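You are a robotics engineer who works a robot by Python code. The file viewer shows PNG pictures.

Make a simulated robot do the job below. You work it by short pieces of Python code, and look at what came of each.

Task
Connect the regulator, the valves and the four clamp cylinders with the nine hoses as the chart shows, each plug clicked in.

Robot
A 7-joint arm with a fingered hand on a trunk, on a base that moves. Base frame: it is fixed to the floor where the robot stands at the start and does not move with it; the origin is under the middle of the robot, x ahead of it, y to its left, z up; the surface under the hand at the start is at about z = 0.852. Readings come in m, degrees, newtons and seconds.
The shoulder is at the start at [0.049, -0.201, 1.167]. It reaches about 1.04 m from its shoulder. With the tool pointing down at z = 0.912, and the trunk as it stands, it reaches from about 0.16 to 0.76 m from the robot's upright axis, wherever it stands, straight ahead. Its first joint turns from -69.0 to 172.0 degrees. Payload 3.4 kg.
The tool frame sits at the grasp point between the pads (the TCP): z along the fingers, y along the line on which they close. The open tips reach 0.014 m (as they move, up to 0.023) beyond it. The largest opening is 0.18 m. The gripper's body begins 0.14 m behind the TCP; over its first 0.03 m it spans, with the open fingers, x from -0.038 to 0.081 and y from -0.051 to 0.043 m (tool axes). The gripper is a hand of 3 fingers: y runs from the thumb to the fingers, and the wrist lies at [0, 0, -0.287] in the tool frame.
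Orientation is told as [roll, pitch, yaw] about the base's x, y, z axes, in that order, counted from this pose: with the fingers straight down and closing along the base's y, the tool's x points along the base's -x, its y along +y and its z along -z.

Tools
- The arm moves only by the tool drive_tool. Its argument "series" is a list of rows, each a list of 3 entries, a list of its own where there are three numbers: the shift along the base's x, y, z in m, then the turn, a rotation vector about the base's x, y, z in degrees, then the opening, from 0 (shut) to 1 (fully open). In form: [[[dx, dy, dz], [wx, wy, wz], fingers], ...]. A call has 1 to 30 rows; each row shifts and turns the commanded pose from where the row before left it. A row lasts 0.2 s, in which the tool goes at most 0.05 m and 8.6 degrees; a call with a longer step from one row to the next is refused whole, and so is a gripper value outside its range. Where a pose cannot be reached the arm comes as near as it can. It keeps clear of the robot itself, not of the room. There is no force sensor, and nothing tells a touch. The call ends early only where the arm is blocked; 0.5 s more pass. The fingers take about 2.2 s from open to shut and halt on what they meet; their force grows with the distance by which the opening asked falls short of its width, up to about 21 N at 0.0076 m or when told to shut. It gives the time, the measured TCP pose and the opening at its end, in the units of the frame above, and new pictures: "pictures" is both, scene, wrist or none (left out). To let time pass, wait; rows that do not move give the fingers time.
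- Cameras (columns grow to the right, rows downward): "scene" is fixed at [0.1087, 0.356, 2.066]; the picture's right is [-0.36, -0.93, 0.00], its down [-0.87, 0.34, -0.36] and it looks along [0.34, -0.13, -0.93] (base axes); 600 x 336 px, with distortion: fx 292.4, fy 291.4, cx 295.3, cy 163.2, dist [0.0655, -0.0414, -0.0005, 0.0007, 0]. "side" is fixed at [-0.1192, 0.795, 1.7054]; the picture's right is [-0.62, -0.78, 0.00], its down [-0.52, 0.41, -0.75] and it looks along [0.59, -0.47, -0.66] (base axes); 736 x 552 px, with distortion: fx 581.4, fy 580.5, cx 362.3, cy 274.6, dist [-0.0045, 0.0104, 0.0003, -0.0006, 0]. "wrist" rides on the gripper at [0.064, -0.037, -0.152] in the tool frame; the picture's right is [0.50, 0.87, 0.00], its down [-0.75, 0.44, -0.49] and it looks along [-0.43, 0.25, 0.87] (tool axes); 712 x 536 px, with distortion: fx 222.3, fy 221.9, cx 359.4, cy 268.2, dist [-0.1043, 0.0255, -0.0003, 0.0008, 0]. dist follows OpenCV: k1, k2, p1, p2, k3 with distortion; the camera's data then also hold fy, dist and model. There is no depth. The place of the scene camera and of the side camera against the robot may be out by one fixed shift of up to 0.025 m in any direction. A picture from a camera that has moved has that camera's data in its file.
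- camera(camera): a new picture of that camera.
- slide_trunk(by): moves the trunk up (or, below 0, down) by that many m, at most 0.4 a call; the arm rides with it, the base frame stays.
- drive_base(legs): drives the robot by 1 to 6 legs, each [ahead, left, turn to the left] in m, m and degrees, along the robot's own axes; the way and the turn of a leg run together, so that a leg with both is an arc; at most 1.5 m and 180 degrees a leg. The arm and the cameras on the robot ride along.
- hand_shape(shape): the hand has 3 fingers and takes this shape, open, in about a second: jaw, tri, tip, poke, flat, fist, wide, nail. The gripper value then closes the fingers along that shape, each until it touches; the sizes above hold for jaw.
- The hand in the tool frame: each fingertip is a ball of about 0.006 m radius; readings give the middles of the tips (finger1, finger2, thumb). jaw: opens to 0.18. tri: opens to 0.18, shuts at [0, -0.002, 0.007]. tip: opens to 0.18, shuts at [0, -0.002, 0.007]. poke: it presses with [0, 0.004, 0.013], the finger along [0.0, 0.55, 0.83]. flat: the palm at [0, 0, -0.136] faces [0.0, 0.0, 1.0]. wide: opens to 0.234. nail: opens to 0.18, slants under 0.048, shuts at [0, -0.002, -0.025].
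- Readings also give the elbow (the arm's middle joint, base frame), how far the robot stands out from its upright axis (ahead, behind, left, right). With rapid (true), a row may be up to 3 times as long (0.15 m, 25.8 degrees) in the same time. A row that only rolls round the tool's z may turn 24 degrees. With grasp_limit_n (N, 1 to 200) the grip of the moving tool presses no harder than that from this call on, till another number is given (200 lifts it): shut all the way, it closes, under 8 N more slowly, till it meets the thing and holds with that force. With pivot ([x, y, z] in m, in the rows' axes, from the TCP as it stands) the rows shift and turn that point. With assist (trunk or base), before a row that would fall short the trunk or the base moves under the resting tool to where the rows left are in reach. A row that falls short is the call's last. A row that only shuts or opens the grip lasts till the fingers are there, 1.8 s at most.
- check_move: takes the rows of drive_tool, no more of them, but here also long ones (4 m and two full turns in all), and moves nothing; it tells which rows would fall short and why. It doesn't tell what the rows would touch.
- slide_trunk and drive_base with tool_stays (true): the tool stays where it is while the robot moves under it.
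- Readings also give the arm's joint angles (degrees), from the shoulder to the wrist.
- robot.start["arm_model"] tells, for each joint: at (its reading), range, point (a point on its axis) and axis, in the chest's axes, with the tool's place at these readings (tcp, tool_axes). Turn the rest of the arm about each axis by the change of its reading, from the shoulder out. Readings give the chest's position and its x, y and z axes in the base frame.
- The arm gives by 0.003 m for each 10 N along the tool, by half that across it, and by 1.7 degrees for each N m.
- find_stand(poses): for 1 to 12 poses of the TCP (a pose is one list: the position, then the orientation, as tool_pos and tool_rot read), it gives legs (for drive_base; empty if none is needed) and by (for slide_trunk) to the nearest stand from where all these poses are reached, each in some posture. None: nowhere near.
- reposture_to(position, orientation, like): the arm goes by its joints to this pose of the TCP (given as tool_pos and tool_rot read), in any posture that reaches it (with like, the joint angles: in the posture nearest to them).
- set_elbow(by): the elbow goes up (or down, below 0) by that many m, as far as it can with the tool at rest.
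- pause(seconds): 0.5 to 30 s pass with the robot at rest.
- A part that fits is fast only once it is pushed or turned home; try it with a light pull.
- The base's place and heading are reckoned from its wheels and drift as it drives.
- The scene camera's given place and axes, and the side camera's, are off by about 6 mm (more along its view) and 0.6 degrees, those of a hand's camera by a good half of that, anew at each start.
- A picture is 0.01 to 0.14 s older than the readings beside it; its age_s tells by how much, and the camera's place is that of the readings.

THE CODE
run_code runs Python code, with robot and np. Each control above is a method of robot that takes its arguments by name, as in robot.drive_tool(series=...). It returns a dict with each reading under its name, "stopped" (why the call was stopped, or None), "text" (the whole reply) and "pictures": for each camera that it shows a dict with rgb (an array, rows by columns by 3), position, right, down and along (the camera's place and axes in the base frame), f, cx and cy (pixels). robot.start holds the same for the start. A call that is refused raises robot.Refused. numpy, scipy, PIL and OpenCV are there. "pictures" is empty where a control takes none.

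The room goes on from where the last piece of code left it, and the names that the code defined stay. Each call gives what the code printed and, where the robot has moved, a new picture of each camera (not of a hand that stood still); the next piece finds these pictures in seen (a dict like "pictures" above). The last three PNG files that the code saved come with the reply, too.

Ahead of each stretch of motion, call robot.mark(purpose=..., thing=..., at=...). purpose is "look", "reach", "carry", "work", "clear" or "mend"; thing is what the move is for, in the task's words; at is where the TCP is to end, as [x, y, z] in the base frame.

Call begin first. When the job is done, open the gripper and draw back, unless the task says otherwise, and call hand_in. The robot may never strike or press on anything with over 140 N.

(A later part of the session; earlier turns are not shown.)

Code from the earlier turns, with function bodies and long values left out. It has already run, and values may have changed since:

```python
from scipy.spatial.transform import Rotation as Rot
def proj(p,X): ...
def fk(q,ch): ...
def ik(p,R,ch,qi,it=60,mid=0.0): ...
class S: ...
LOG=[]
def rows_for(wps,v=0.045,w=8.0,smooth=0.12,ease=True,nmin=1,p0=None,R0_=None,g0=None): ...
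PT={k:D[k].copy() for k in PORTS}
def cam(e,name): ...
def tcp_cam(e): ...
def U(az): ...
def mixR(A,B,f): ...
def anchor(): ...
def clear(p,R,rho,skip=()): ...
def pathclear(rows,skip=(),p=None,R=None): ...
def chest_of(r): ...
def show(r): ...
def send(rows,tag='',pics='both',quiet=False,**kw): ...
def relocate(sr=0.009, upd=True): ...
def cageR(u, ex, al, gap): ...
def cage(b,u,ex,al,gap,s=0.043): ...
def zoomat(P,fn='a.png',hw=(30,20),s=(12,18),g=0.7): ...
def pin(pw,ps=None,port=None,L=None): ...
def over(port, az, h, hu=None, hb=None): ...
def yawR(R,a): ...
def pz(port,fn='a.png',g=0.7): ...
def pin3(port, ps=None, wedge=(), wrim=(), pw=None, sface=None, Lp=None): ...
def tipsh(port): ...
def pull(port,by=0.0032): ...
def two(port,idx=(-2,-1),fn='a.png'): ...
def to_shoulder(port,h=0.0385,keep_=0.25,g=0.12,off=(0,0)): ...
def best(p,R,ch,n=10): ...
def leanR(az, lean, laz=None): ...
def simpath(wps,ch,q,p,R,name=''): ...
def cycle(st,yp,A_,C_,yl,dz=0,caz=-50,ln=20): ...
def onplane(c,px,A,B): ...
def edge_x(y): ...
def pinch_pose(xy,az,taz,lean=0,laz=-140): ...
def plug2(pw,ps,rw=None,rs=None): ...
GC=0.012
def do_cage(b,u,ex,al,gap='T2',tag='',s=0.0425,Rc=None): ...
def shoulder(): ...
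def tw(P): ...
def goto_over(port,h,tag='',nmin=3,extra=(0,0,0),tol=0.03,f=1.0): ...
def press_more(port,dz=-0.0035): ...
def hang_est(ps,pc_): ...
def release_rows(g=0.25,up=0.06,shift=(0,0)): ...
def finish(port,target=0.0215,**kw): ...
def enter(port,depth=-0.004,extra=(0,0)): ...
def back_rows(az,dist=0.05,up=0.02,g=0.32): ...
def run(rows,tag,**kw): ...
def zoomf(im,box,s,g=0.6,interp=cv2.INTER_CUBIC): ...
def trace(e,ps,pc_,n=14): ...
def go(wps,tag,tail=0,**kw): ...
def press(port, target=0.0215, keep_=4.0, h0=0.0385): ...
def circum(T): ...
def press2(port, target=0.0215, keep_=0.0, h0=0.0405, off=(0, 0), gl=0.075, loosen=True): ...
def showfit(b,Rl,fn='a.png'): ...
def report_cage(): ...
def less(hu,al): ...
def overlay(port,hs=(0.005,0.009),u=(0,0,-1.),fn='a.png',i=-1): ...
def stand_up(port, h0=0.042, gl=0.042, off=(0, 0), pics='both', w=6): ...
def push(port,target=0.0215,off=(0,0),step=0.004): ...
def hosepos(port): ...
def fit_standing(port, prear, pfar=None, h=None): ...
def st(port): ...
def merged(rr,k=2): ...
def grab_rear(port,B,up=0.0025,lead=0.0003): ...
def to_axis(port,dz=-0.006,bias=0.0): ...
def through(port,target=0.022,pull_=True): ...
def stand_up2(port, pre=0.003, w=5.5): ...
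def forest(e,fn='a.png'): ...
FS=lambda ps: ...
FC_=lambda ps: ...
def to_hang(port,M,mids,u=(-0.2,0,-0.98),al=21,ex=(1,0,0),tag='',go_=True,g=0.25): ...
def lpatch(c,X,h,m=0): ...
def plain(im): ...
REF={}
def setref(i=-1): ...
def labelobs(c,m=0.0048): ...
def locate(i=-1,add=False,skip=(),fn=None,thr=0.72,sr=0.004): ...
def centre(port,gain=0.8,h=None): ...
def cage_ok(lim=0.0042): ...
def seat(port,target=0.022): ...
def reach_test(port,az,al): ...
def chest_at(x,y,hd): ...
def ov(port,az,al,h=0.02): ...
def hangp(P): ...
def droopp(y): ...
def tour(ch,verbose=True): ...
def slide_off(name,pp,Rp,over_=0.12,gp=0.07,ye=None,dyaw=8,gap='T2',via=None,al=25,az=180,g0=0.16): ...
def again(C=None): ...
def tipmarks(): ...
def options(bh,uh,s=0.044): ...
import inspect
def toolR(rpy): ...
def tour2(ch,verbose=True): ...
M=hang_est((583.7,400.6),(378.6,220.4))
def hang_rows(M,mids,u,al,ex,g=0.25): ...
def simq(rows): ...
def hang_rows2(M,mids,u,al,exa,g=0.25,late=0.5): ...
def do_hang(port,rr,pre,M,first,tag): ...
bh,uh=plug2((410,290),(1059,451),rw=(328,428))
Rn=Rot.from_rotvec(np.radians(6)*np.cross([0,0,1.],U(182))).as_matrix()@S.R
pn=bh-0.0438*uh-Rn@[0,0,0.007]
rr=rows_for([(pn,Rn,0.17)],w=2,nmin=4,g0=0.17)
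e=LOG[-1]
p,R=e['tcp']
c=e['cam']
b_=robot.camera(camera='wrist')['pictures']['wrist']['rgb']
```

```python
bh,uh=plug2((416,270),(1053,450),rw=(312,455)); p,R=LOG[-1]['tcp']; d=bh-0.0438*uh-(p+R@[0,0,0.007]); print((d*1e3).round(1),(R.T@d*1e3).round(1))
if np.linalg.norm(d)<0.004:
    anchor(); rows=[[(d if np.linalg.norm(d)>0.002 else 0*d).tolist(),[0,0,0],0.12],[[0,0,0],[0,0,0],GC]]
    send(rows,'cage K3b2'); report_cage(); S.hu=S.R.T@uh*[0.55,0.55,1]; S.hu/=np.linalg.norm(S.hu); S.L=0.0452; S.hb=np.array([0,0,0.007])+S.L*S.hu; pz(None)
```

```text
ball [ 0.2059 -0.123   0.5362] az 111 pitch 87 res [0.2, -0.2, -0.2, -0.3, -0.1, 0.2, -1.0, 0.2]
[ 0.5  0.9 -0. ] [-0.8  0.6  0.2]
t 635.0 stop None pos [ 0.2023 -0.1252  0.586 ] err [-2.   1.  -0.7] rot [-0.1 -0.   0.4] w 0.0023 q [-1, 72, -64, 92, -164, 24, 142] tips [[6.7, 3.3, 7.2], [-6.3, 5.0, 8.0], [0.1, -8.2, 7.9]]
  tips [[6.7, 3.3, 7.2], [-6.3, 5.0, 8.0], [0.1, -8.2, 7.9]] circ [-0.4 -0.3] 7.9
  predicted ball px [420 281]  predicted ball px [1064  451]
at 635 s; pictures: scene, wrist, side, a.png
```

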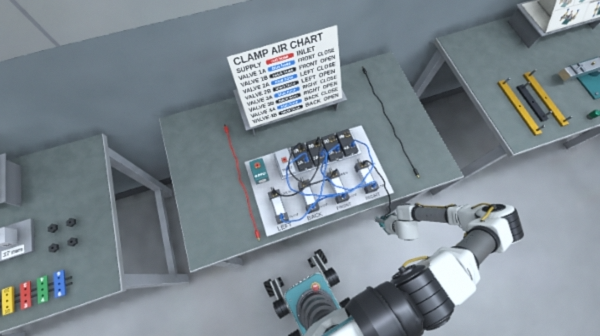

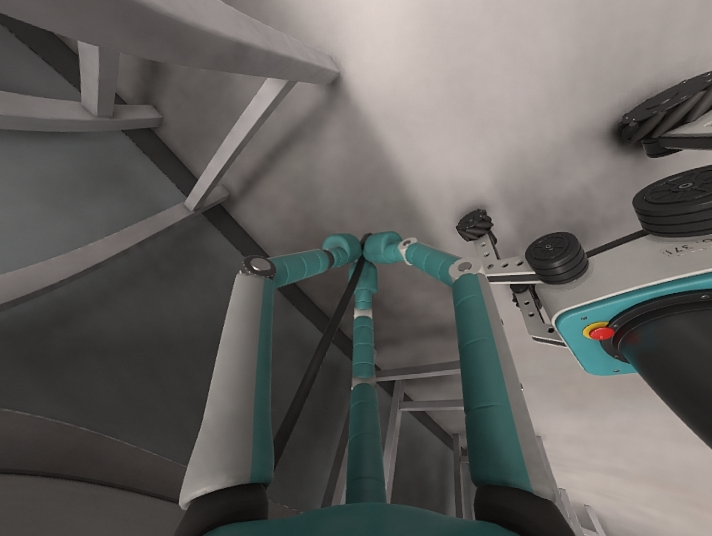

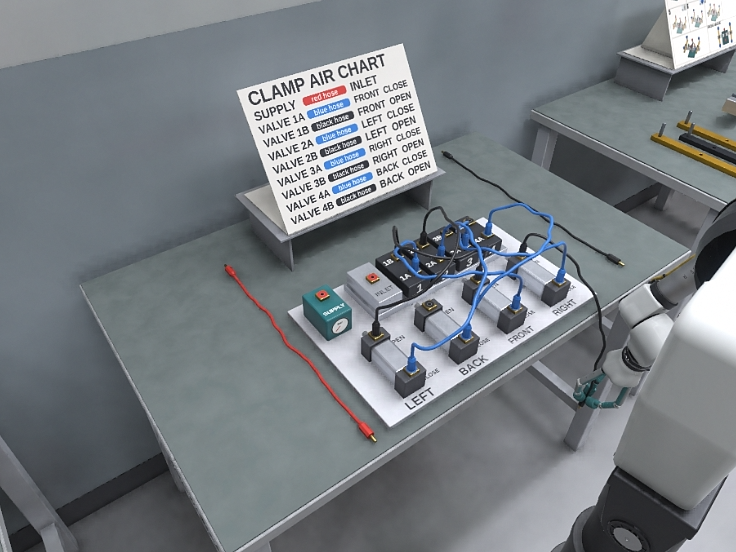

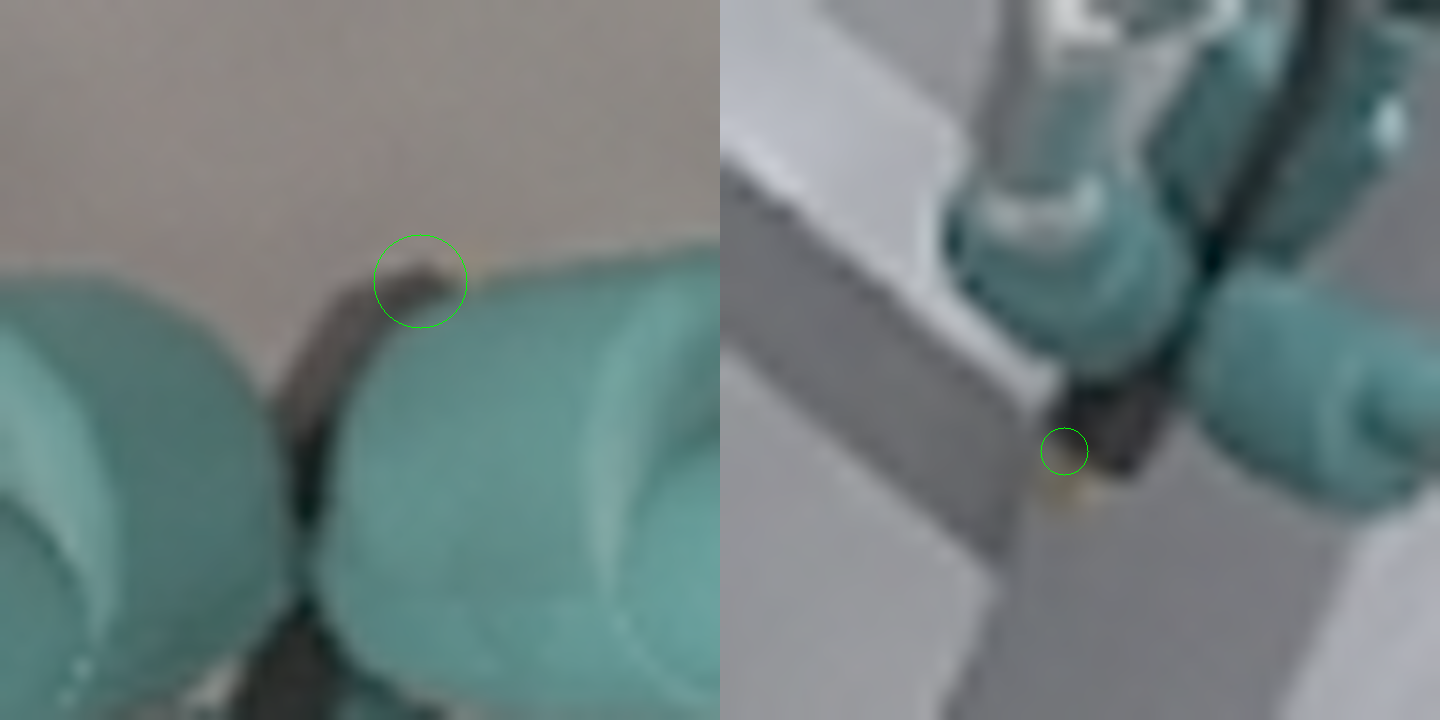

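```python
pin((497,298),(1058,485)); anchor()
hu=less(S.hu,17); hb=np.array([0,0,0.007])+0.046*hu
pI,RI=over('3B',108,0.024,hu=hu,hb=hb); print(pI,RI[:,2])
wps=[(S.p+[-0.012,-0.005,0.08],mixR(S.R,leanR(-68,0),0.35),None,0.025),((0.165,-0.17,0.88),leanR(-60,3,190)),((0.19,-0.19,1.09),leanR(-35,0)),((0.31,-0.15,1.21),leanR(15,0)),((0.48,-0.02,1.225),leanR(80,0)),(pI+[0,0.0,0.16],mixR(leanR(108,0),RI,0.7)),(pI+[0,0,0.07],RI,None,0.035),(pI,RI,None,0.025)]
rr=rows_for(wps,smooth=0.1); pathclear(rr); Q,E=simq(rr); print(E.max(),Q.min(0).round(),Q.max(0).round(),Q[-1].round()); o=robot.check_move(series=merged(rr)+[[[0,0,-0.04],[0,0,0],S.g]]); print(len(rr),o['text'][:400])
```

```text
hb [ 8.1 10.2 51.7] L 45.9 hu [0.175 0.221 0.959] alpha 16.4 res [[-0.3, 0.2], [0.1, 0.1]] axis [ 0.049  0.104 -0.993] 
[0.5764 0.0143 0.9869] [-0.2469  0.1566 -0.9563]
  least clearance 33.3 mm ('table', 40) row 4 of 38
0.014497817547871467 [ -66.   74.  -73.   51. -159.   14. -121.] [ 32. 147.  30. 121. -14.  86. 137.] [ -66.  147.    5.   58.  -14.   68. -121.]
38 would fall short: row 19, 20 (row 19: joint 1, 2 at its end (1 is at the shoulder); short by 0.025 m and 0.0 degrees; another posture of the arm reaches the last pose; with assist the robot looks for a place from which the rows are in reach)
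fingertips at the last pose, as now bent (base frame): [[0.581, 0.017, 0.938], [0.569, 0.011, 0.939], [0.571, 0.026, 0.941]]
at 635 s; pictures: scene, wrist, side
```

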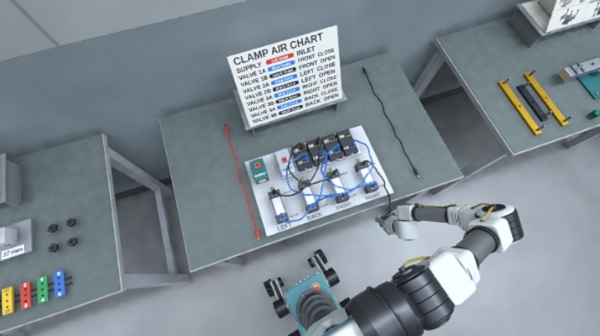

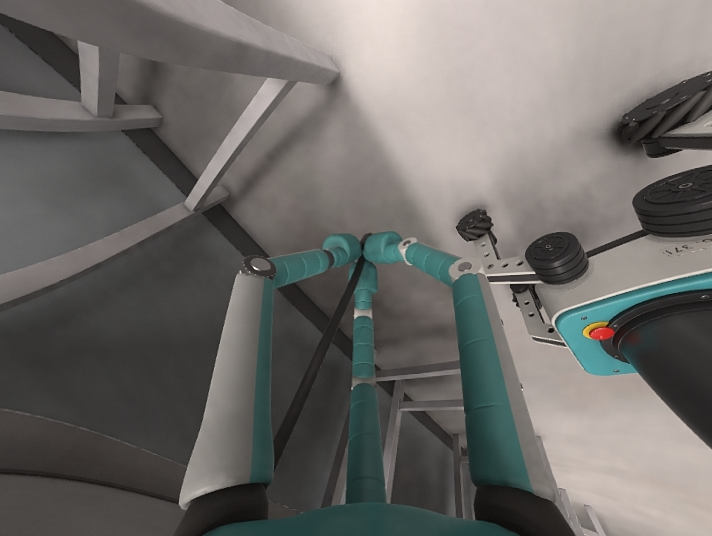

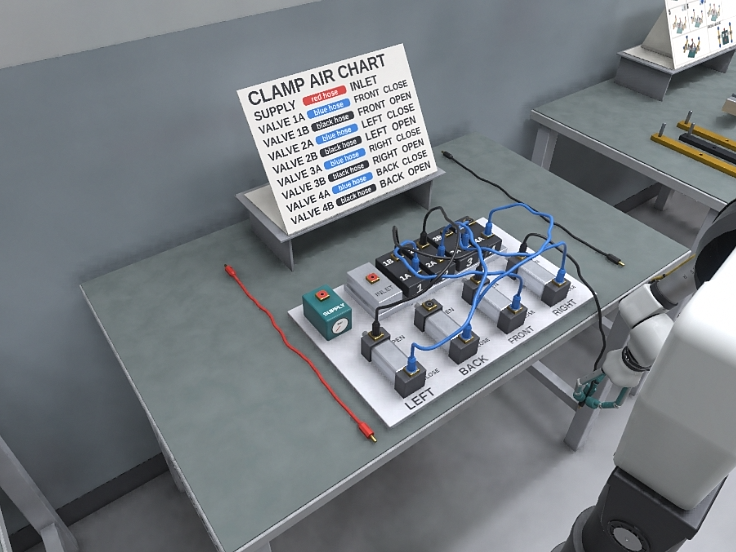

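```python
print(Q.round(0).astype(int)[::2]); print(robot.start['arm_model'])
```

```text
[[  -2   74  -62   92 -159   23  137]
 [   0   81  -63   99 -146   25  129]
 [   1   92  -65  106 -131   24  118]
 [  -2  107  -63  113 -109   19   98]
 [  -1  121  -69  118  -74   15   60]
 [  15  131  -73  121  -64   30   39]
 [  25  138  -68  120  -59   46   25]
 [  31  136  -59  117  -60   60   16]
 [  32  131  -49  113  -61   70    5]
 [  29  126  -37  107  -61   78   -6]
 [  21  120  -24  103  -63   84  -16]
 [   6  117   -7   99  -63   85  -27]
 [  -9  120    6   95  -61   84  -41]
 [ -20  125   15   89  -58   82  -56]
 [ -33  129   22   80  -53   82  -73]
 [ -49  134   28   65  -46   84  -95]
 [ -61  139   30   53  -40   86 -108]
 [ -66  144   17   51  -25   80 -116]
 [ -66  147    6   57  -15   71 -121]]
{'at': [119.37, 15.73, -72.9, 86.84, -66.53, 113.29, 169.51], 'range': [[-66.0, 170.0], [-23.0, 147.0], [-147.0, 147.0], [2.0, 144.0], [-164.0, 164.0], [-115.0, 115.0], [-172.0, 172.0]], 'point': [[0.0158, -0.1233, 0.0006], [0.0158, -0.1982, 0.0008], [0.1124, -0.2294, 0.0557], [0.3405, -0.2726, 0.196], [0.3815, -0.18, 0.2569], [0.3472, 0.0505, 0.3485], [0.3528, 0.0503, 0.2938]], 'axis': [[-0.0002, -1.0, 0.0024], [0.4935, -0.0022, -0.8698], [0.8371, -0.2701, 0.4756], [-0.541, -0.281, 0.7926], [0.1264, 0.9046, 0.407], [-0.9781, 0.182, -0.1007], [0.1018, -0.0037, -0.9948]], 'slides': [False, False, False, False, False, False, False], 'tcp': [0.3764, 0.0495, 0.0628], 'tool_axes': [[-0.9948, 0.0, -0.1018], [0.0003, 1.0, -0.0037], [0.1018, -0.0037, -0.9948]]}
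at 635 s; pictures: none, as the robot has not moved
```

```python
def path3B(ys,xs,lean):
    return [(S.p+[-0.010,0.0,0.07],mixR(S.R,leanR(-68,0),0.45),None,0.025),((xs[0],ys[0],0.86),leanR(-62,0)),((xs[1],ys[1],1.06),leanR(-40,lean,30)),((xs[2],ys[2],1.19),leanR(10,lean,30)),((0.48,0.0,1.225),leanR(80,0)),(pI+[0,0.0,0.16],mixR(leanR(108,0),RI,0.7)),(pI+[0,0,0.07],RI,None,0.035),(pI,RI,None,0.025)]
for ys,xs,lean in (((-0.10,-0.09,-0.06),(0.18,0.22,0.33),0),((-0.08,-0.05,-0.04),(0.18,0.22,0.33),8),((-0.1,-0.1,-0.09),(0.185,0.25,0.35),12),((-0.05,0.0,0.0),(0.18,0.21,0.33),10),((-0.17,-0.24,-0.16),(0.18,0.25,0.38),0)):
    rr=rows_for(path3B(ys,xs,lean),smooth=0.1); Q,E=simq(rr); o=robot.check_move(series=merged(rr)+[[[0,0,-0.04],[0,0,0],S.g]])
    print(ys,xs,lean,E.max().round(4),Q.min(0).round(),Q.max(0).round(),Q[-1].round(),o['text'][:120].split('\n')[0]); pathclear(rr)
```

```text
(-0.1, -0.09, -0.06) (0.18, 0.22, 0.33) 0 0.0145 [ -66.   74.  -68.   51. -157.   23. -121.] [ 25. 147.  32. 129. -14.  86. 136.] [ -66.  147.    5.   58.  -14.   68. -121.] would fall short: row 19, 20 (row 19: joint 1, 2 at its end (1 is at the shoulder); short by 0.025 m and 0.0 degrees; an
  least clearance 26.6 mm ('table', 40) row 4 of 38
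(-0.08, -0.05, -0.04) (0.18, 0.22, 0.33) 8 0.0145 [ -66.   74.  -68.   51. -157.   23. -121.] [ 18. 147.  34. 130. -14.  92. 136.] [ -66.  147.    5.   58.  -14.   68. -121.] would fall short: row 19, 20 (row 19: joint 1, 2 at its end (1 is at the shoulder); short by 0.025 m and 0.0 degrees; an
  least clearance 26.9 mm ('table', 40) row 4 of 38
(-0.1, -0.1, -0.09) (0.185, 0.25, 0.35) 12 0.0145 [ -66.   74.  -68.   51. -157.   23. -121.] [ 15. 147.  34. 123. -14.  94. 136.] [ -66.  147.    5.   58.  -14.   68. -121.] would fall short: row 19, 20 (row 19: joint 1, 2 at its end (1 is at the shoulder); short by 0.025 m and 0.0 degrees; an
  least clearance 24.9 mm ('table', 40) row 4 of 38
(-0.05, 0.0, 0.0) (0.18, 0.21, 0.33) 10 0.0002 [  -1.   46. -104.   43. -157.   23. -106.] [115. 107. -15. 134. -70. 115. 136.] [  87.   46. -104.   43.  -70.   92. -106.] every row is in reach
  least clearance 27.2 mm ('table', 40) row 4 of 38
(-0.17, -0.24, -0.16) (0.18, 0.25, 0.38) 0 0.0145 [ -66.   74.  -69.   51. -157.   23. -121.] [ 24. 147.  31. 113. -14.  86. 136.] [ -66.  147.    5.   58.  -14.   68. -121.] would fall short: row 19, 20 (row 19: joint 1, 2 at its end (1 is at the shoulder); short by 0.025 m and 0.0 degrees; an
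  least clearance 25.7 mm ('table', 40) row 4 of 38
at 635 s; pictures: scene, wrist, side
```

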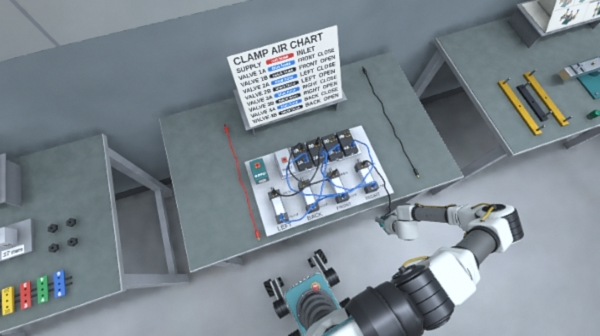

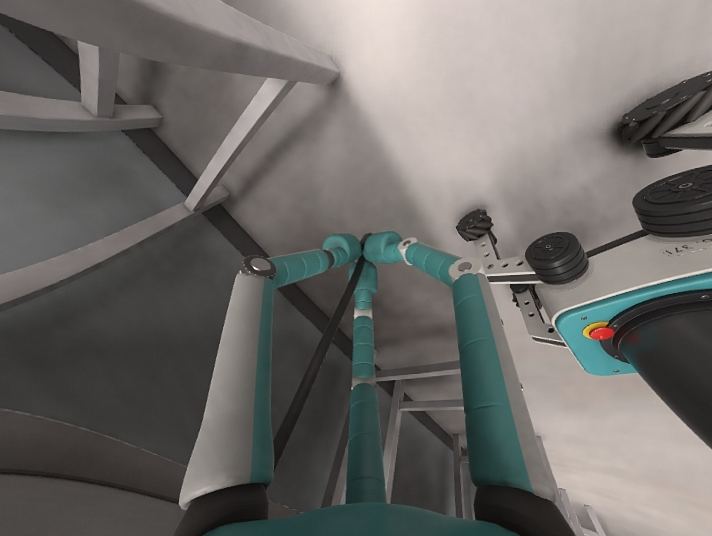

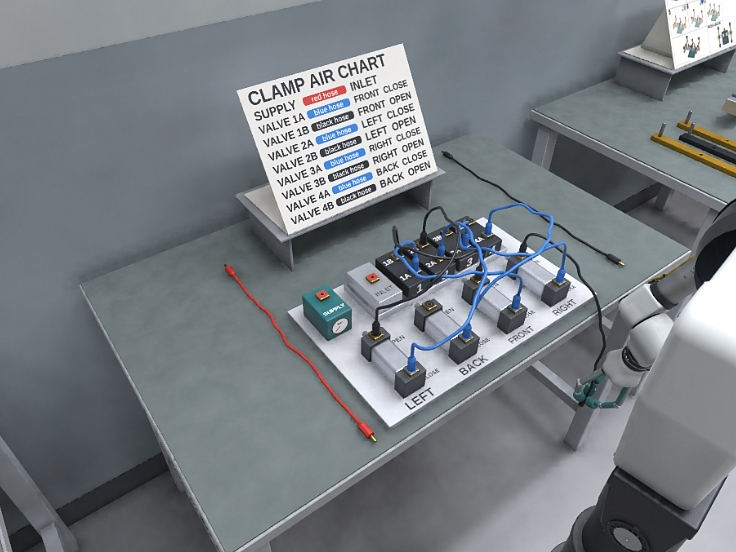

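```python
def simq2(rows,q,p,R):
    ch=chest_of(S.r); p=p.copy(); Q=[];E=[]
    for d,wv,g in rows:
        p=p+d; R=Rot.from_rotvec(np.radians(wv)).as_matrix()@R; q,e=ik(p,R,ch,q,it=8,mid=0.05); Q.append(q); E.append(e)
    return np.array(Q),np.array(E),p,R
def sim_elbow(q,p,R,by):
    ch=chest_of(S.r); z0=fk(q,ch)[2][3][2]
    for i in range(200):
        pp,RR,pts,axs=fk(q,ch); J=np.vstack([np.cross(axs,pp-pts).T,0.3*axs.T]); n=np.linalg.svd(J)[2][-1]
        dz=fk(q+n,ch)[2][3][2]-pts[3][2]; q=q+n*np.sign(dz*by)*1.5; q,_=ik(p,R,ch,q,it=4)
        if (fk(q,ch)[2][3][2]-z0)*np.sign(by)>abs(by): break
    return q
ch=chest_of(S.r); q0=np.array(S.r['joint angles']); print(fk(q0,ch)[2][3],S.r['elbow'])
w1=[(S.p+[-0.012,-0.003,0.06],mixR(S.R,leanR(-68,0),0.45),None,0.025),((0.172,-0.15,0.76),leanR(-66,2,190))]
w2=[((0.168,-0.175,0.90),leanR(-58,0)),((0.19,-0.19,1.09),leanR(-35,0)),((0.31,-0.15,1.21),leanR(15,0)),((0.48,-0.02,1.225),leanR(80,0)),(pI+[0,0.0,0.16],mixR(leanR(108,0),RI,0.7)),(pI+[0,0,0.07],RI,None,0.035),(pI,RI,None,0.025)]
r1=rows_for(w1); pathclear(r1); Q,E,p_,R_=simq2(r1,q0,S.p,S.R); print(Q[-1].round(),fk(Q[-1],ch)[2][3])
for by in (0.02,0.04,0.06,0.08):
    q1=sim_elbow(Q[-1],p_,R_,by); Q2,E2,_,_=simq2(rows_for(w2,p0=p_,R0_=R_,smooth=0.1),q1,p_,R_); print(by,q1.round(),fk(q1,ch)[2][3].round(3),E2.max().round(4),Q2.min(0).round(),Q2.max(0).round(),Q2[-1].round())
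```

```text
[0.3112 0.0934 1.5352] [0.041, -0.2226, 1.2005]
  least clearance 32.8 mm ('table', 40) row 4 of 7
[  27.  -23. -147.  144. -164. -115.  172.] [-0.0173  0.5095  1.3764]
0.02 [  27.  -23. -147.  144. -164. -115.  172.] [-0.017  0.509  1.376] 0.4998 [  28.  -23. -147.  141. -164. -115.   -8.] [  71.  -23. -147.  144. -164. -115.  172.] [  57.  -23. -147.  141. -164. -115.   -4.]
0.04 [  27.  -23. -147.  144. -164. -115.  172.] [-0.017  0.509  1.376] 0.4998 [  28.  -23. -147.  141. -164. -115.   -8.] [  71.  -23. -147.  144. -164. -115.  172.] [  57.  -23. -147.  141. -164. -115.   -4.]
0.06 [  27.  -23. -147.  144. -164. -115.  172.] [-0.017  0.509  1.376] 0.4998 [  28.  -23. -147.  141. -164. -115.   -8.] [  71.  -23. -147.  144. -164. -115.  172.] [  57.  -23. -147.  141. -164. -115.   -4.]
0.08 [  27.  -23. -147.  144. -164. -115.  172.] [-0.017  0.509  1.376] 0.4998 [  28.  -23. -147.  141. -164. -115.   -8.] [  71.  -23. -147.  144. -164. -115.  172.] [  57.  -23. -147.  141. -164. -115.   -4.]
at 635 s; pictures: none, as the robot has not moved
```

```python
import dis,types
def gl(co):
    s={i.argval for i in dis.get_instructions(co) if i.opname=='LOAD_GLOBAL'}
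    for c in co.co_consts:
        if isinstance(c,types.CodeType): s|=gl(c)
    return s
dep={}
for n,f in list(globals().items()):
    if inspect.isfunction(f) and f.__globals__ is globals():
        for g in gl(f.__code__):
            if g in globals() and not callable(globals()[g]) and not inspect.ismodule(globals()[g]): dep.setdefault(g,[]).append(n)
print({k:v[:3] for k,v in dep.items()})
```

```text
{'R0': ['rpy_of'], 'LOG': ['st', 'keep', 'bundle'], 'sc': ['res'], 'side': ['res'], 'P': ['res'], 'keys': ['res'], 'groups': ['res', 'bundle'], 'wr': ['res'], 'q0': ['fk'], 'AX': ['fk'], 'TCP0': ['fk'], 'TR0': ['fk'], 'AP': ['fk'], 'ODO': ['chest_of', 'meas', 'send'], 'QR': ['ik', 'sols', 'sim'], 'rng': ['sols', 'link_pts', 'fit_hand'], 'CH': ['chs'], 'robot': ['send', 'chk', 'snap'], 'HE': ['wcam', 'bundle'], 'CAL': ['cam', 'bundle'], 'PORTS': ['portsheet', 'locate', 'relocate'], 'PT': ['portsheet', 'bundle', 'pinview'], 'OBS': ['bundle', 'addobs'], 'LM': ['bundle', 'addobs'], 'SR': ['bundle'], 'SP': ['bundle'], 'POSE': ['bundle'], 'MP': ['tcp_cam'], 'MR': ['tcp_cam'], 'TILT': ['fcap'], 'data2': ['fcap'], 'ER': ['fcap', 'infinger', 'finger_pts'], 'DIM': ['plug_model'], 'hb': ['pinview'], 'hR': ['pinview'], 'USED': ['locate', 'relocate'], 'BO': ['toB'], 'BR': ['toB'], 'BOX': ['envdist'], 'GAP': ['cageR'], 'ZT': ['pinch_pose'], 'GC': ['do_cage'], 'RES': ['lpatch', 'labelobs'], 'REF': ['setref', 'labelobs'], 'LBL': ['setref'], 'ch0': ['chest_at'], 'RI': ['path3B'], 'pI': ['path3B']}
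at 635 s; pictures: none, as the robot has not moved
```

```python
q0=np.array(robot.start['arm_model']['at']); qa=np.array(S.r['joint angles']); ch=chest_of(S.r); print(fk(qa,ch)[0],S.p,fk(qa,ch)[2][3],S.r['elbow'])
Q,E,p_,R_=simq2(r1,qa,S.p,S.R); print(Q[-1].round(),fk(Q[-1],ch)[2][3])
for by in (0.02,0.04,0.06,0.08):
    qb=sim_elbow(Q[-1],p_,R_,by); Q2,E2,_,_=simq2(rows_for(w2,p0=p_,R0_=R_,smooth=0.1),qb,p_,R_); print(by,qb.round(),fk(qb,ch)[2][3].round(3),E2.max().round(4),Q2.min(0).round(),Q2.max(0).round(),Q2[-1].round())
```

```text
[ 0.2009 -0.1241  0.588 ] [ 0.2043 -0.1262  0.5867] [ 0.0371 -0.2274  1.1956] [0.041, -0.2226, 1.2005]
[   7.   98.  -70.  106. -106.   26.   95.] [ 0.0374 -0.2559  1.365 ]
0.02 [ -35.  104.  -35.  106. -106.   18.  103.] [ 0.092 -0.242  1.385] 0.0145 [ -66.  108.  -70.   51. -102.    8. -121.] [ 31. 147.  30. 121. -14.  86.  99.] [ -66.  147.    5.   58.  -14.   68. -121.]
0.04 [ -63.  122.  -17.  113. -155.   11.  170.] [ 0.21  -0.177  1.403] 0.1791 [ -66.  123.  -58.   57. -164.  -77.   44.] [ -17.  147.   -1.  127. -134.    8.  161.] [ -66.  147.   -1.   59. -164.  -66.   44.]
0.06 [ -63.  122.  -17.  113. -155.   11.  170.] [ 0.21  -0.177  1.403] 0.1791 [ -66.  123.  -58.   57. -164.  -77.   44.] [ -17.  147.   -1.  127. -134.    8.  161.] [ -66.  147.   -1.   59. -164.  -66.   44.]
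0.08 [ -63.  122.  -17.  113. -155.   11.  170.] [ 0.21  -0.177  1.403] 0.1791 [ -66.  123.  -58.   57. -164.  -77.   44.] [ -17.  147.   -1.  127. -134.    8.  161.] [ -66.  147.   -1.   59. -164.  -66.   44.]
at 635 s; pictures: none, as the robot has not moved
```

```python
wA=[(S.p+[-0.016,0,0.045],mixR(S.R,leanR(-68,0),0.5),None,0.02)]
rA=rows_for(wA,nmin=3); pathclear(rA); Q,E,p_,R_=simq2(rA,qa,S.p,S.R); print(Q[-1].round(),fk(Q[-1],ch)[2][3])
wB=[((0.172,-0.14,0.76),leanR(-66,2,190))]+w2
for by in (0.01,0.02,0.03,0.04):
    qb=sim_elbow(Q[-1],p_,R_,by); Q2,E2,_,_=simq2(rows_for(wB,p0=p_,R0_=R_,smooth=0.1),qb,p_,R_); print(by,qb.round(),fk(qb,ch)[2][3].round(3),E2.max().round(4),Q2.min(0).round(),Q2.max(0).round(),Q2[-1].round())
tail=[((0.48,-0.01,1.225),leanR(80,0)),(pI+[0,0.0,0.16],mixR(leanR(108,0),RI,0.7)),(pI+[0,0,0.07],RI,None,0.035),(pI,RI,None,0.025)]
for l1,l2,y1,y2 in ((12,15,-0.1,-0.1),(18,20,-0.1,-0.1),(18,20,-0.08,-0.09),(22,22,-0.1,-0.12)):
    w=[(S.p+[-0.014,0.005,0.07],leanR(-68,12,140),None,0.025),((0.175,y1,0.84),leanR(-62,l1,90)),((0.2,y2,1.06),leanR(-40,l2,70)),((0.32,-0.09,1.2),leanR(10,l2*0.7,50))]+tail
    rr=rows_for(w,smooth=0.1); Q2,E2=simq(rr); print(l1,l2,y1,y2,E2.max().round(4),Q2[:22:2,:3].round().astype(int).tolist(),Q2[-1].round()); pathclear(rr)
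```

```text
least clearance 37.7 mm ('table', 72) row 2 of 3
[   7.   79.  -71.   94. -135.   24.  119.] [ 0.0505 -0.2404  1.2402]
0.01 [  36.   79. -104.   95. -140.   22.  130.] [ 0.083 -0.235  1.25 ] 0.0145 [ -66.   82. -106.   51. -134.   23. -121.] [ 52. 147.  34. 119. -14. 105. 124.] [ -66.  147.    5.   58.  -14.   68. -121.]
0.02 [  61.   74. -134.   96. -150.   21.  148.] [ 0.126 -0.222  1.26 ] 0.0001 [  61.   46. -135.   43. -140.   21. -106.] [101. 125. -36. 119. -76. 115. 135.] [  84.   46.  -95.   43.  -76.   94. -106.]
0.03 [  71.   70. -147.   98. -160.   21.  163.] [ 0.157 -0.209  1.265] 0.0001 [  61.   46. -140.   43. -143.   20. -106.] [101. 125. -37. 119. -76. 115. 140.] [  84.   46.  -95.   43.  -76.   94. -106.]
0.04 [  71.   70. -147.   98. -160.   21.  163.] [ 0.157 -0.209  1.265] 0.0001 [  61.   46. -140.   43. -143.   20. -106.] [101. 125. -37. 119. -76. 115. 140.] [  84.   46.  -95.   43.  -76.   94. -106.]
12 15 -0.1 -0.1 0.0145 [[-1, 73, -62], [2, 79, -63], [5, 87, -62], [8, 96, -58], [12, 106, -52], [16, 115, -45], [20, 121, -38], [21, 120, -30], [16, 116, -19], [7, 116, -5], [-3, 117, 5]] [ -66.  147.    5.   58.  -14.   68. -121.]
  least clearance 31.1 mm ('table', 40) row 4 of 38
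18 20 -0.1 -0.1 0.0145 [[-1, 73, -63], [2, 79, -63], [5, 86, -61], [10, 93, -57], [14, 100, -51], [19, 108, -43], [22, 113, -34], [22, 111, -25], [13, 110, -10], [0, 113, 3], [-8, 116, 10]] [ -66.  147.    5.   58.  -14.   68. -121.]
  least clearance 31.1 mm ('table', 40) row 4 of 38
18 20 -0.08 -0.09 0.0145 [[-1, 73, -63], [2, 79, -63], [5, 85, -61], [10, 90, -57], [16, 97, -51], [21, 105, -43], [25, 109, -34], [24, 107, -25], [13, 106, -8], [0, 113, 4], [-8, 116, 10]] [ -66.  147.    5.   58.  -14.   68. -121.]
  least clearance 31.3 mm ('table', 40) row 4 of 38
22 22 -0.1 -0.12 0.0145 [[-1, 73, -63], [2, 79, -63], [5, 85, -61], [10, 90, -57], [15, 98, -51], [20, 108, -44], [24, 113, -36], [22, 110, -25], [11, 109, -9], [-2, 114, 5], [-9, 117, 11]] [ -66.  147.    5.   58.  -14.   68. -121.]
  least clearance 31.0 mm ('table', 40) row 4 of 38
at 635 s; pictures: none, as the robot has not moved
```

```python
robot.mark(purpose='carry',thing='black hose plug to valve 3B',at=pI.tolist())
r=send(rA,'',pics=None)
r=robot.set_elbow(by=0.025); S.r=r; show(r); print(r['elbow'],r['stopped'])
rr=rows_for(wB,smooth=0.1); pathclear(rr); Q,E=simq(rr); print(E.max(),Q.min(0).round(),Q.max(0).round(),Q[-1].round()); o=robot.check_move(series=merged(rr)+[[[0,0,-0.04],[0,0,0],S.g]]); print(len(rr),o['text'][:400])
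```

```text
t 636.2 stop None pos [ 0.1849 -0.1237  0.6314] err [-3.4  2.4 -0.3] rot [0.4 0.2 0.4] w 0.0023 q [6, 79, -70, 95, -137, 25, 121] tips [[6.7, 3.3, 7.2], [-6.3, 5.0, 8.0], [0.1, -8.2, 7.9]]
t 638.4 stop None pos [ 0.1848 -0.1237  0.631 ] err [-3.5  2.4 -0.7] rot [-0.1  0.1  0.2] w 0.0023 q [62, 74, -135, 98, -154, 22, 152] tips [[6.7, 3.3, 7.2], [-6.3, 5.0, 8.0], [0.1, -8.2, 7.9]]
[0.1333, -0.2169, 1.2634] None
  least clearance 36.0 mm ('table', 40) row 2 of 36
0.00013956059139871212 [  62.   46. -137.   42. -141.   21. -106.] [ 99. 125. -38. 119. -77. 115. 137.] [  83.   46.  -94.   42.  -77.   94. -106.]
36 every row is in reach
fingertips at the last pose, as now bent (base frame): [[0.582, 0.017, 0.938], [0.569, 0.012, 0.939], [0.571, 0.026, 0.941]]
at 638 s; pictures: scene, wrist, side
```

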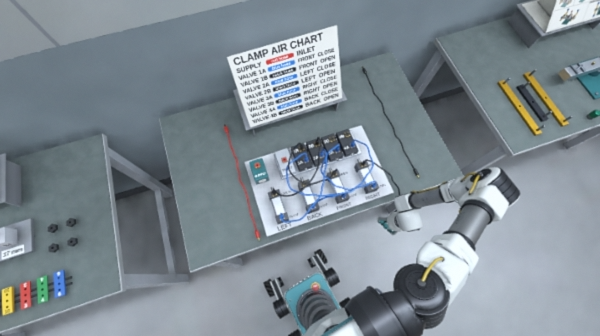

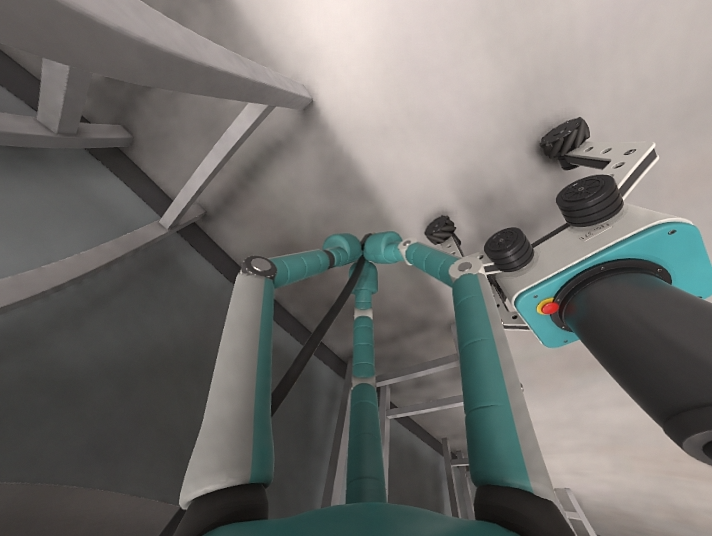

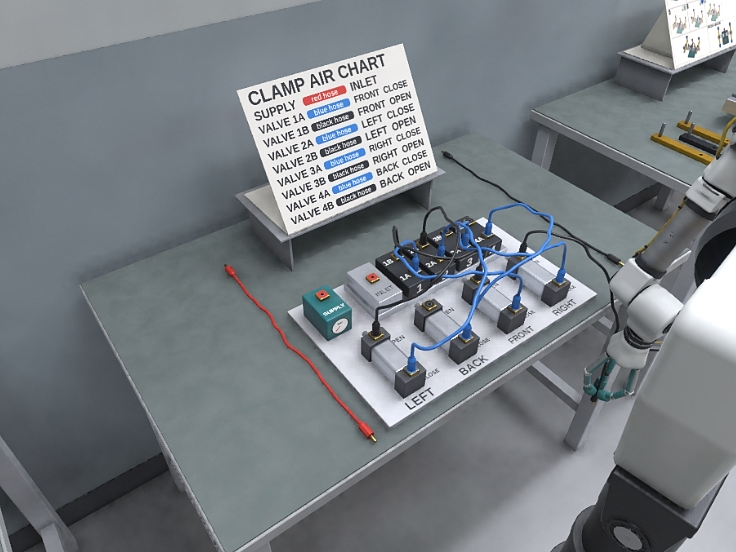

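```python
r=go(wB[:5],'K3 top',smooth=0.1); report_cage()
```

```text
least clearance 36.1 mm ('table', 40) row 2 of 26
sim n 26 q [100.  67. -78.  84. -88. 112. -55.] worst 0.0001 margin 0 elbow [ 0.2  -0.19  1.38]
t 644.2 stop None pos [ 0.4808 -0.0174  1.2243] err [ 0.8  2.6 -0.7] rot [-0.3  0.1  0.5] w 0.0022 q [97, 67, -73, 85, -90, 114, -54] tips [[7.1, 4.2, 7.2], [-7.6, 5.3, 7.9], [0.1, -8.2, 7.9]]
  tips [[7.1, 4.2, 7.2], [-7.6, 5.3, 7.9], [0.1, -8.2, 7.9]] circ [-0.6  0.4] 8.6
at 644 s; pictures: scene, wrist, side
```

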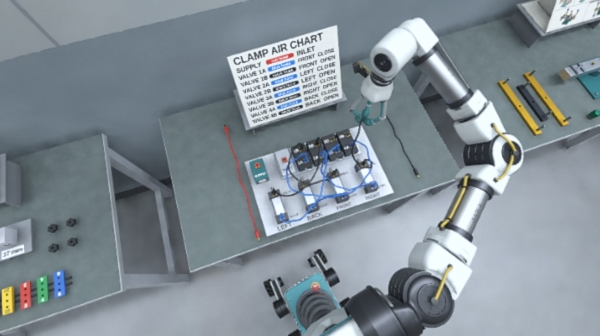

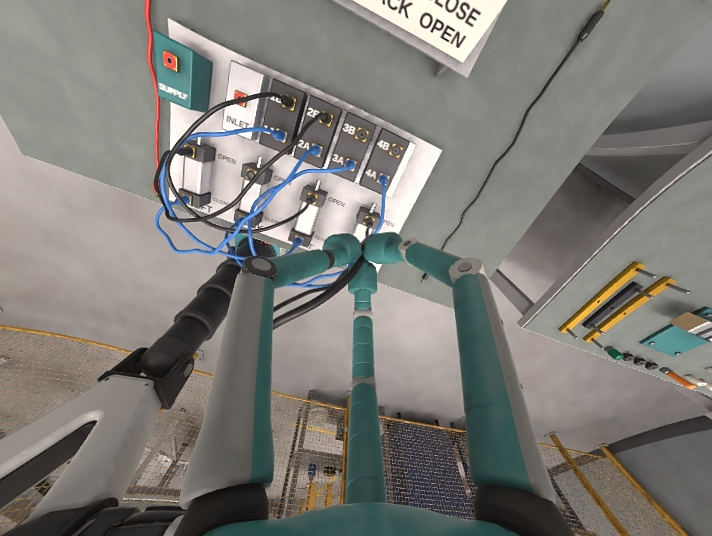

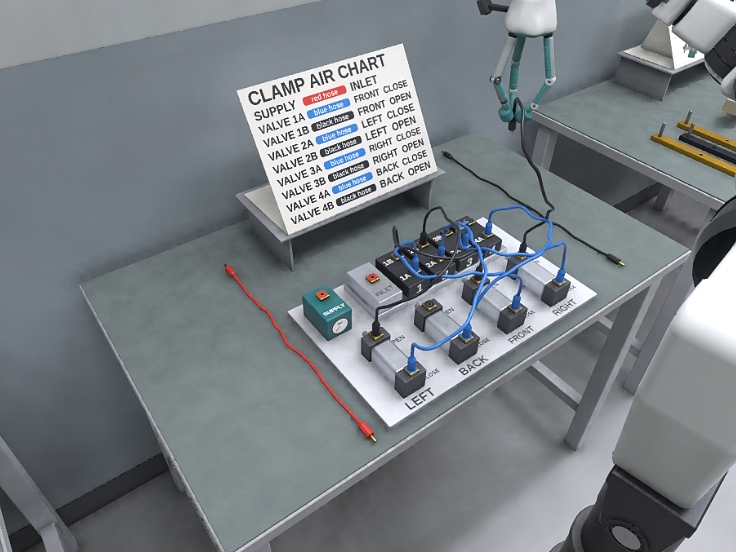

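```python
anchor(); r=go(wB[5:],'above 3B',smooth=0.1,tail=1)
REF.clear(); locate(); setref(); pz('3B')
```

```text
least clearance 60.3 mm ('p3B', 0) row 10 of 11
sim n 11 q [  83.   46.  -93.   43.  -77.   94. -105.] worst 0.0001 margin 4 elbow [ 0.3  -0.09  1.31]
t 647.4 stop None pos [0.5777 0.0136 0.9847] err [ 1.3 -0.7 -2.2] rot [ 0.  -0.4  0.2] w 0.0021 q [77, 47, -77, 45, -88, 98, -104] tips [[6.6, 3.2, 6.3], [-7.6, 5.3, 7.9], [0.1, -8.2, 7.9]]
  located with INL 4B BO res 0.17 tcp-S.p [ 1.4 -0.9 -2.3] rot [-0.   -0.34  0.18]
  label references ['2Al', '1Bl', '2Bl', '3Bl', 'inl']
  predicted ball px [452 283]  predicted ball px [1089  469]
at 647 s; pictures: scene, wrist, side, a.png
```

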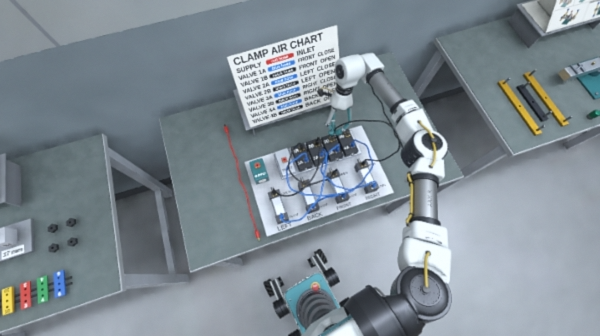

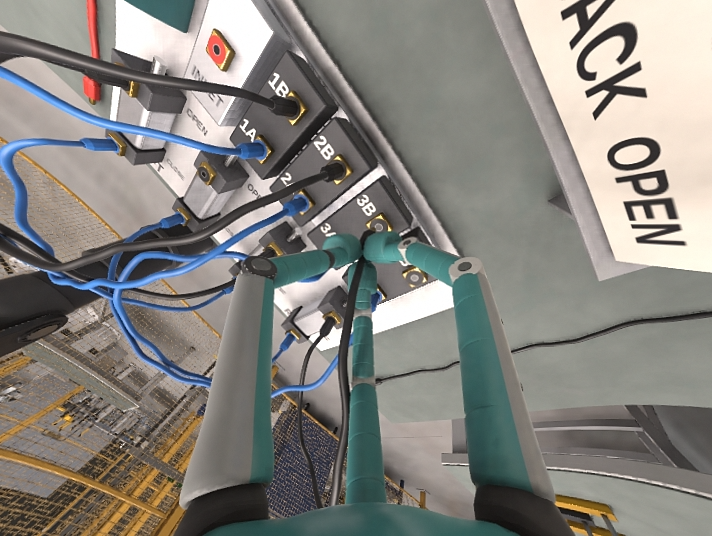

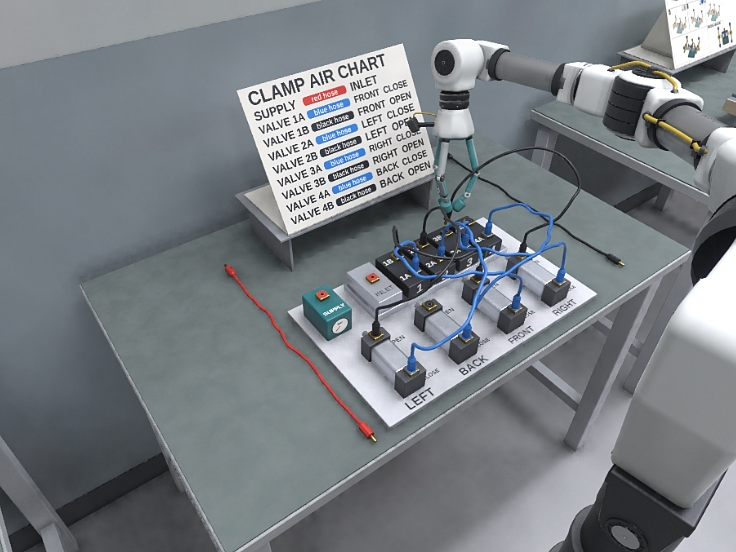

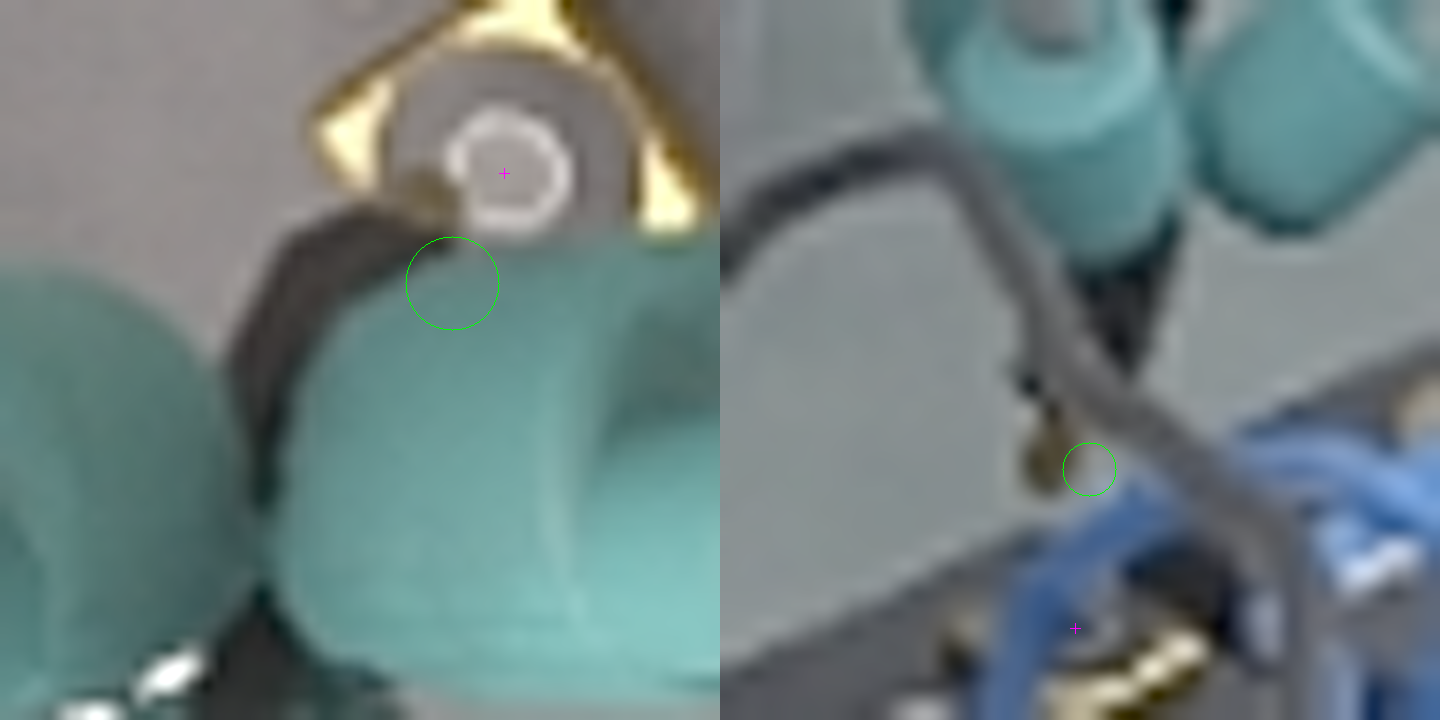

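```python
pin3('3B',pw=(421,209),ps=(1046,467))
goto_over('3B',0.0055,f=0.8)
```

```text
hb [11.5  5.8 51. ] L 45.9 alpha 17.3 axis [ 0.056  0.128 -0.99 ] ball-port [ 3.1  4.6 22.3] sd [0.4  0.34 0.75] res [-0.0, -0.0, -0.0, -0.3, 0.3, 0.0, 0.3]
t 648.4 stop None pos [0.5741 0.0146 0.9687] err [-2.9  0.4  0.5] rot [0.1 0.5 0.1] w 0.0021 q [78, 43, -80, 42, -92, 100, -102] tips [[6.6, 3.2, 6.3], [-7.6, 5.3, 7.9], [0.1, -8.2, 7.9]]
  located with 4B BO 1Bl 2Bl 3Bl res 0.19 tcp-S.p [-2.   0.4  1.1] rot [-0.07  0.47 -0.02]
  ball-port [-2.4  0.3  6.6] axis [ 0.003  0.024 -1.   ]
  predicted ball px [436 256]  predicted ball px [1074  472]
at 649 s; pictures: scene, wrist, side, a.png
```

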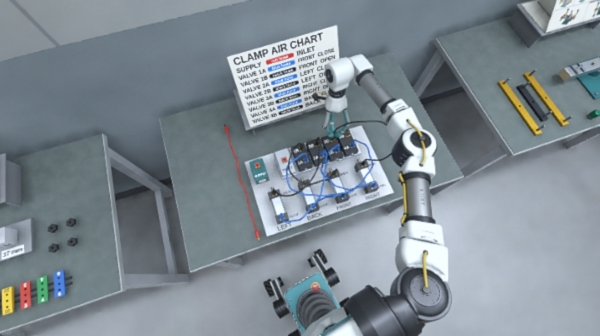

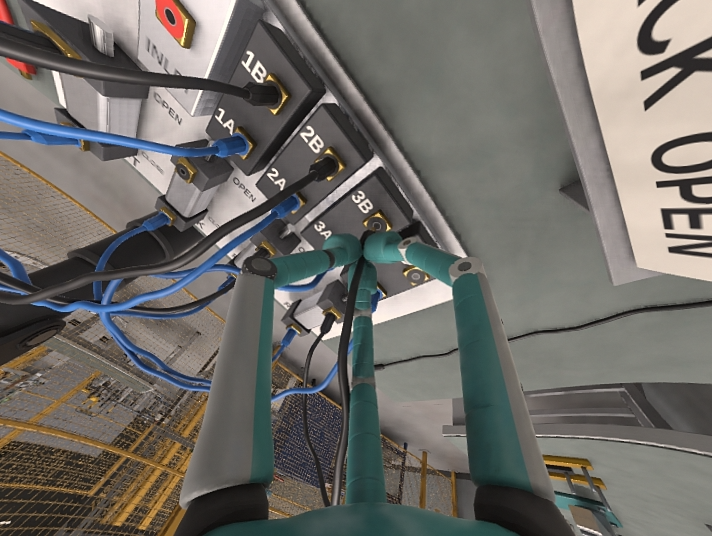

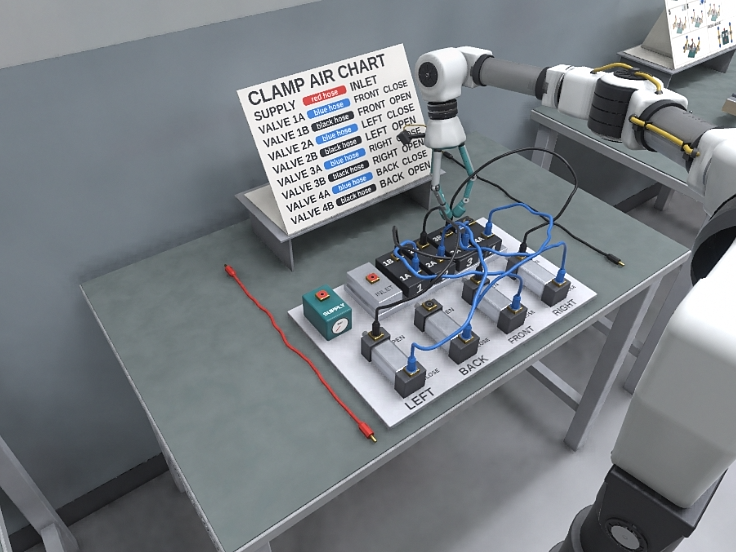

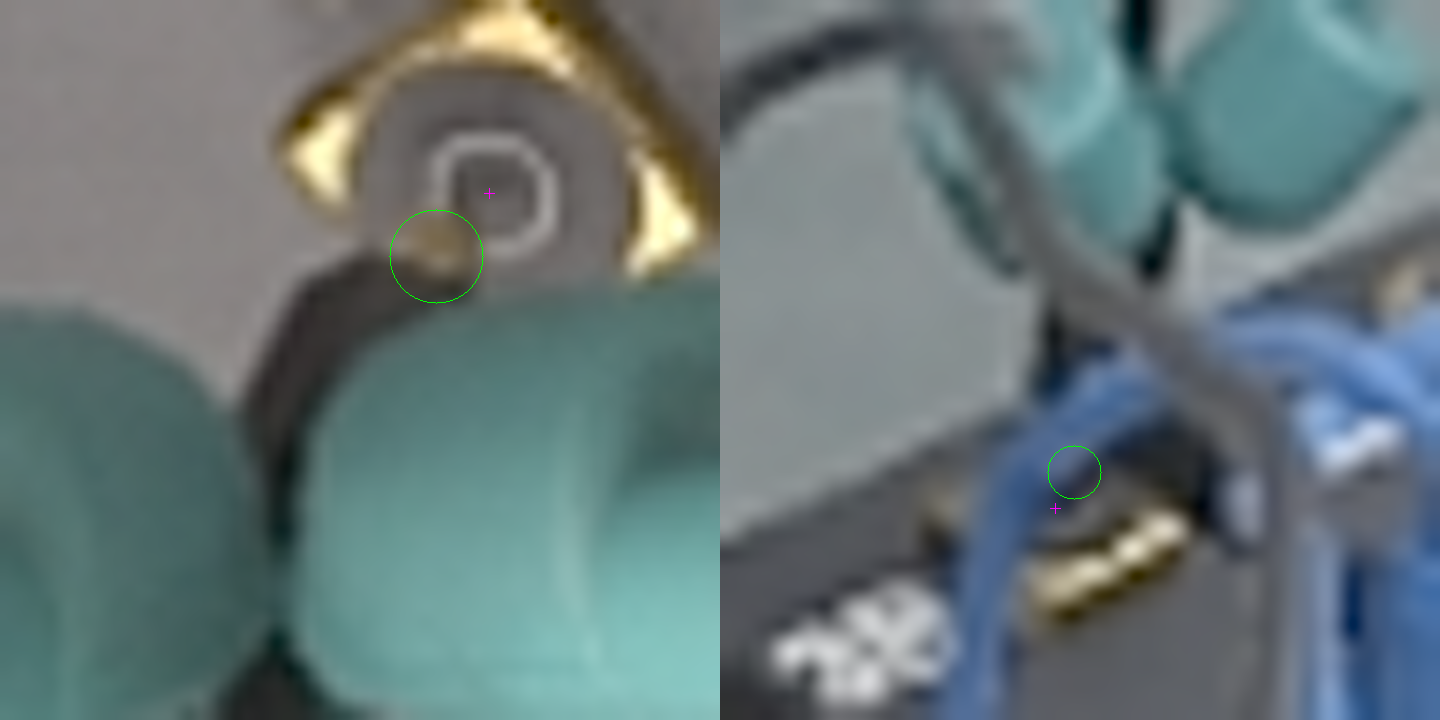

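```python
r_=centre('3B',h=0.004)
if np.hypot(*r_[:2])<0.0016:
    robot.mark(purpose='work',thing='press black plug into valve 3B',at=(PT['3B']+[0,0,0.038]).tolist())
    enter('3B',depth=-0.007); print((np.array(S.r['fingertips'])*1e3).round(1).tolist())
pz('3B')
```

```text
located with 4B BO 1Bl 2Bl 3Bl res 0.16 tcp-S.p [-1.8  1.6  0.8] rot [0.02 0.5  0.03]
  ball-port [-0.3  1.3  3.7]
  located with 4B BO 1Bl 2Bl 3Bl res 0.17 tcp-S.p [-1.   1.   2.5] rot [ 0.02 -0.12 -0.  ]
  entered: ball-port [-0.9  1.  -4.5] give 2.5
  predicted ball px [436 256]  predicted ball px [1070  467]
[[6.9, 4.0, 7.0], [-8.7, 3.6, 8.2], [0.1, -8.2, 7.9]]
  predicted ball px [436 256]  predicted ball px [1070  467]
at 651 s; pictures: scene, wrist, side, b.png, a.png
```

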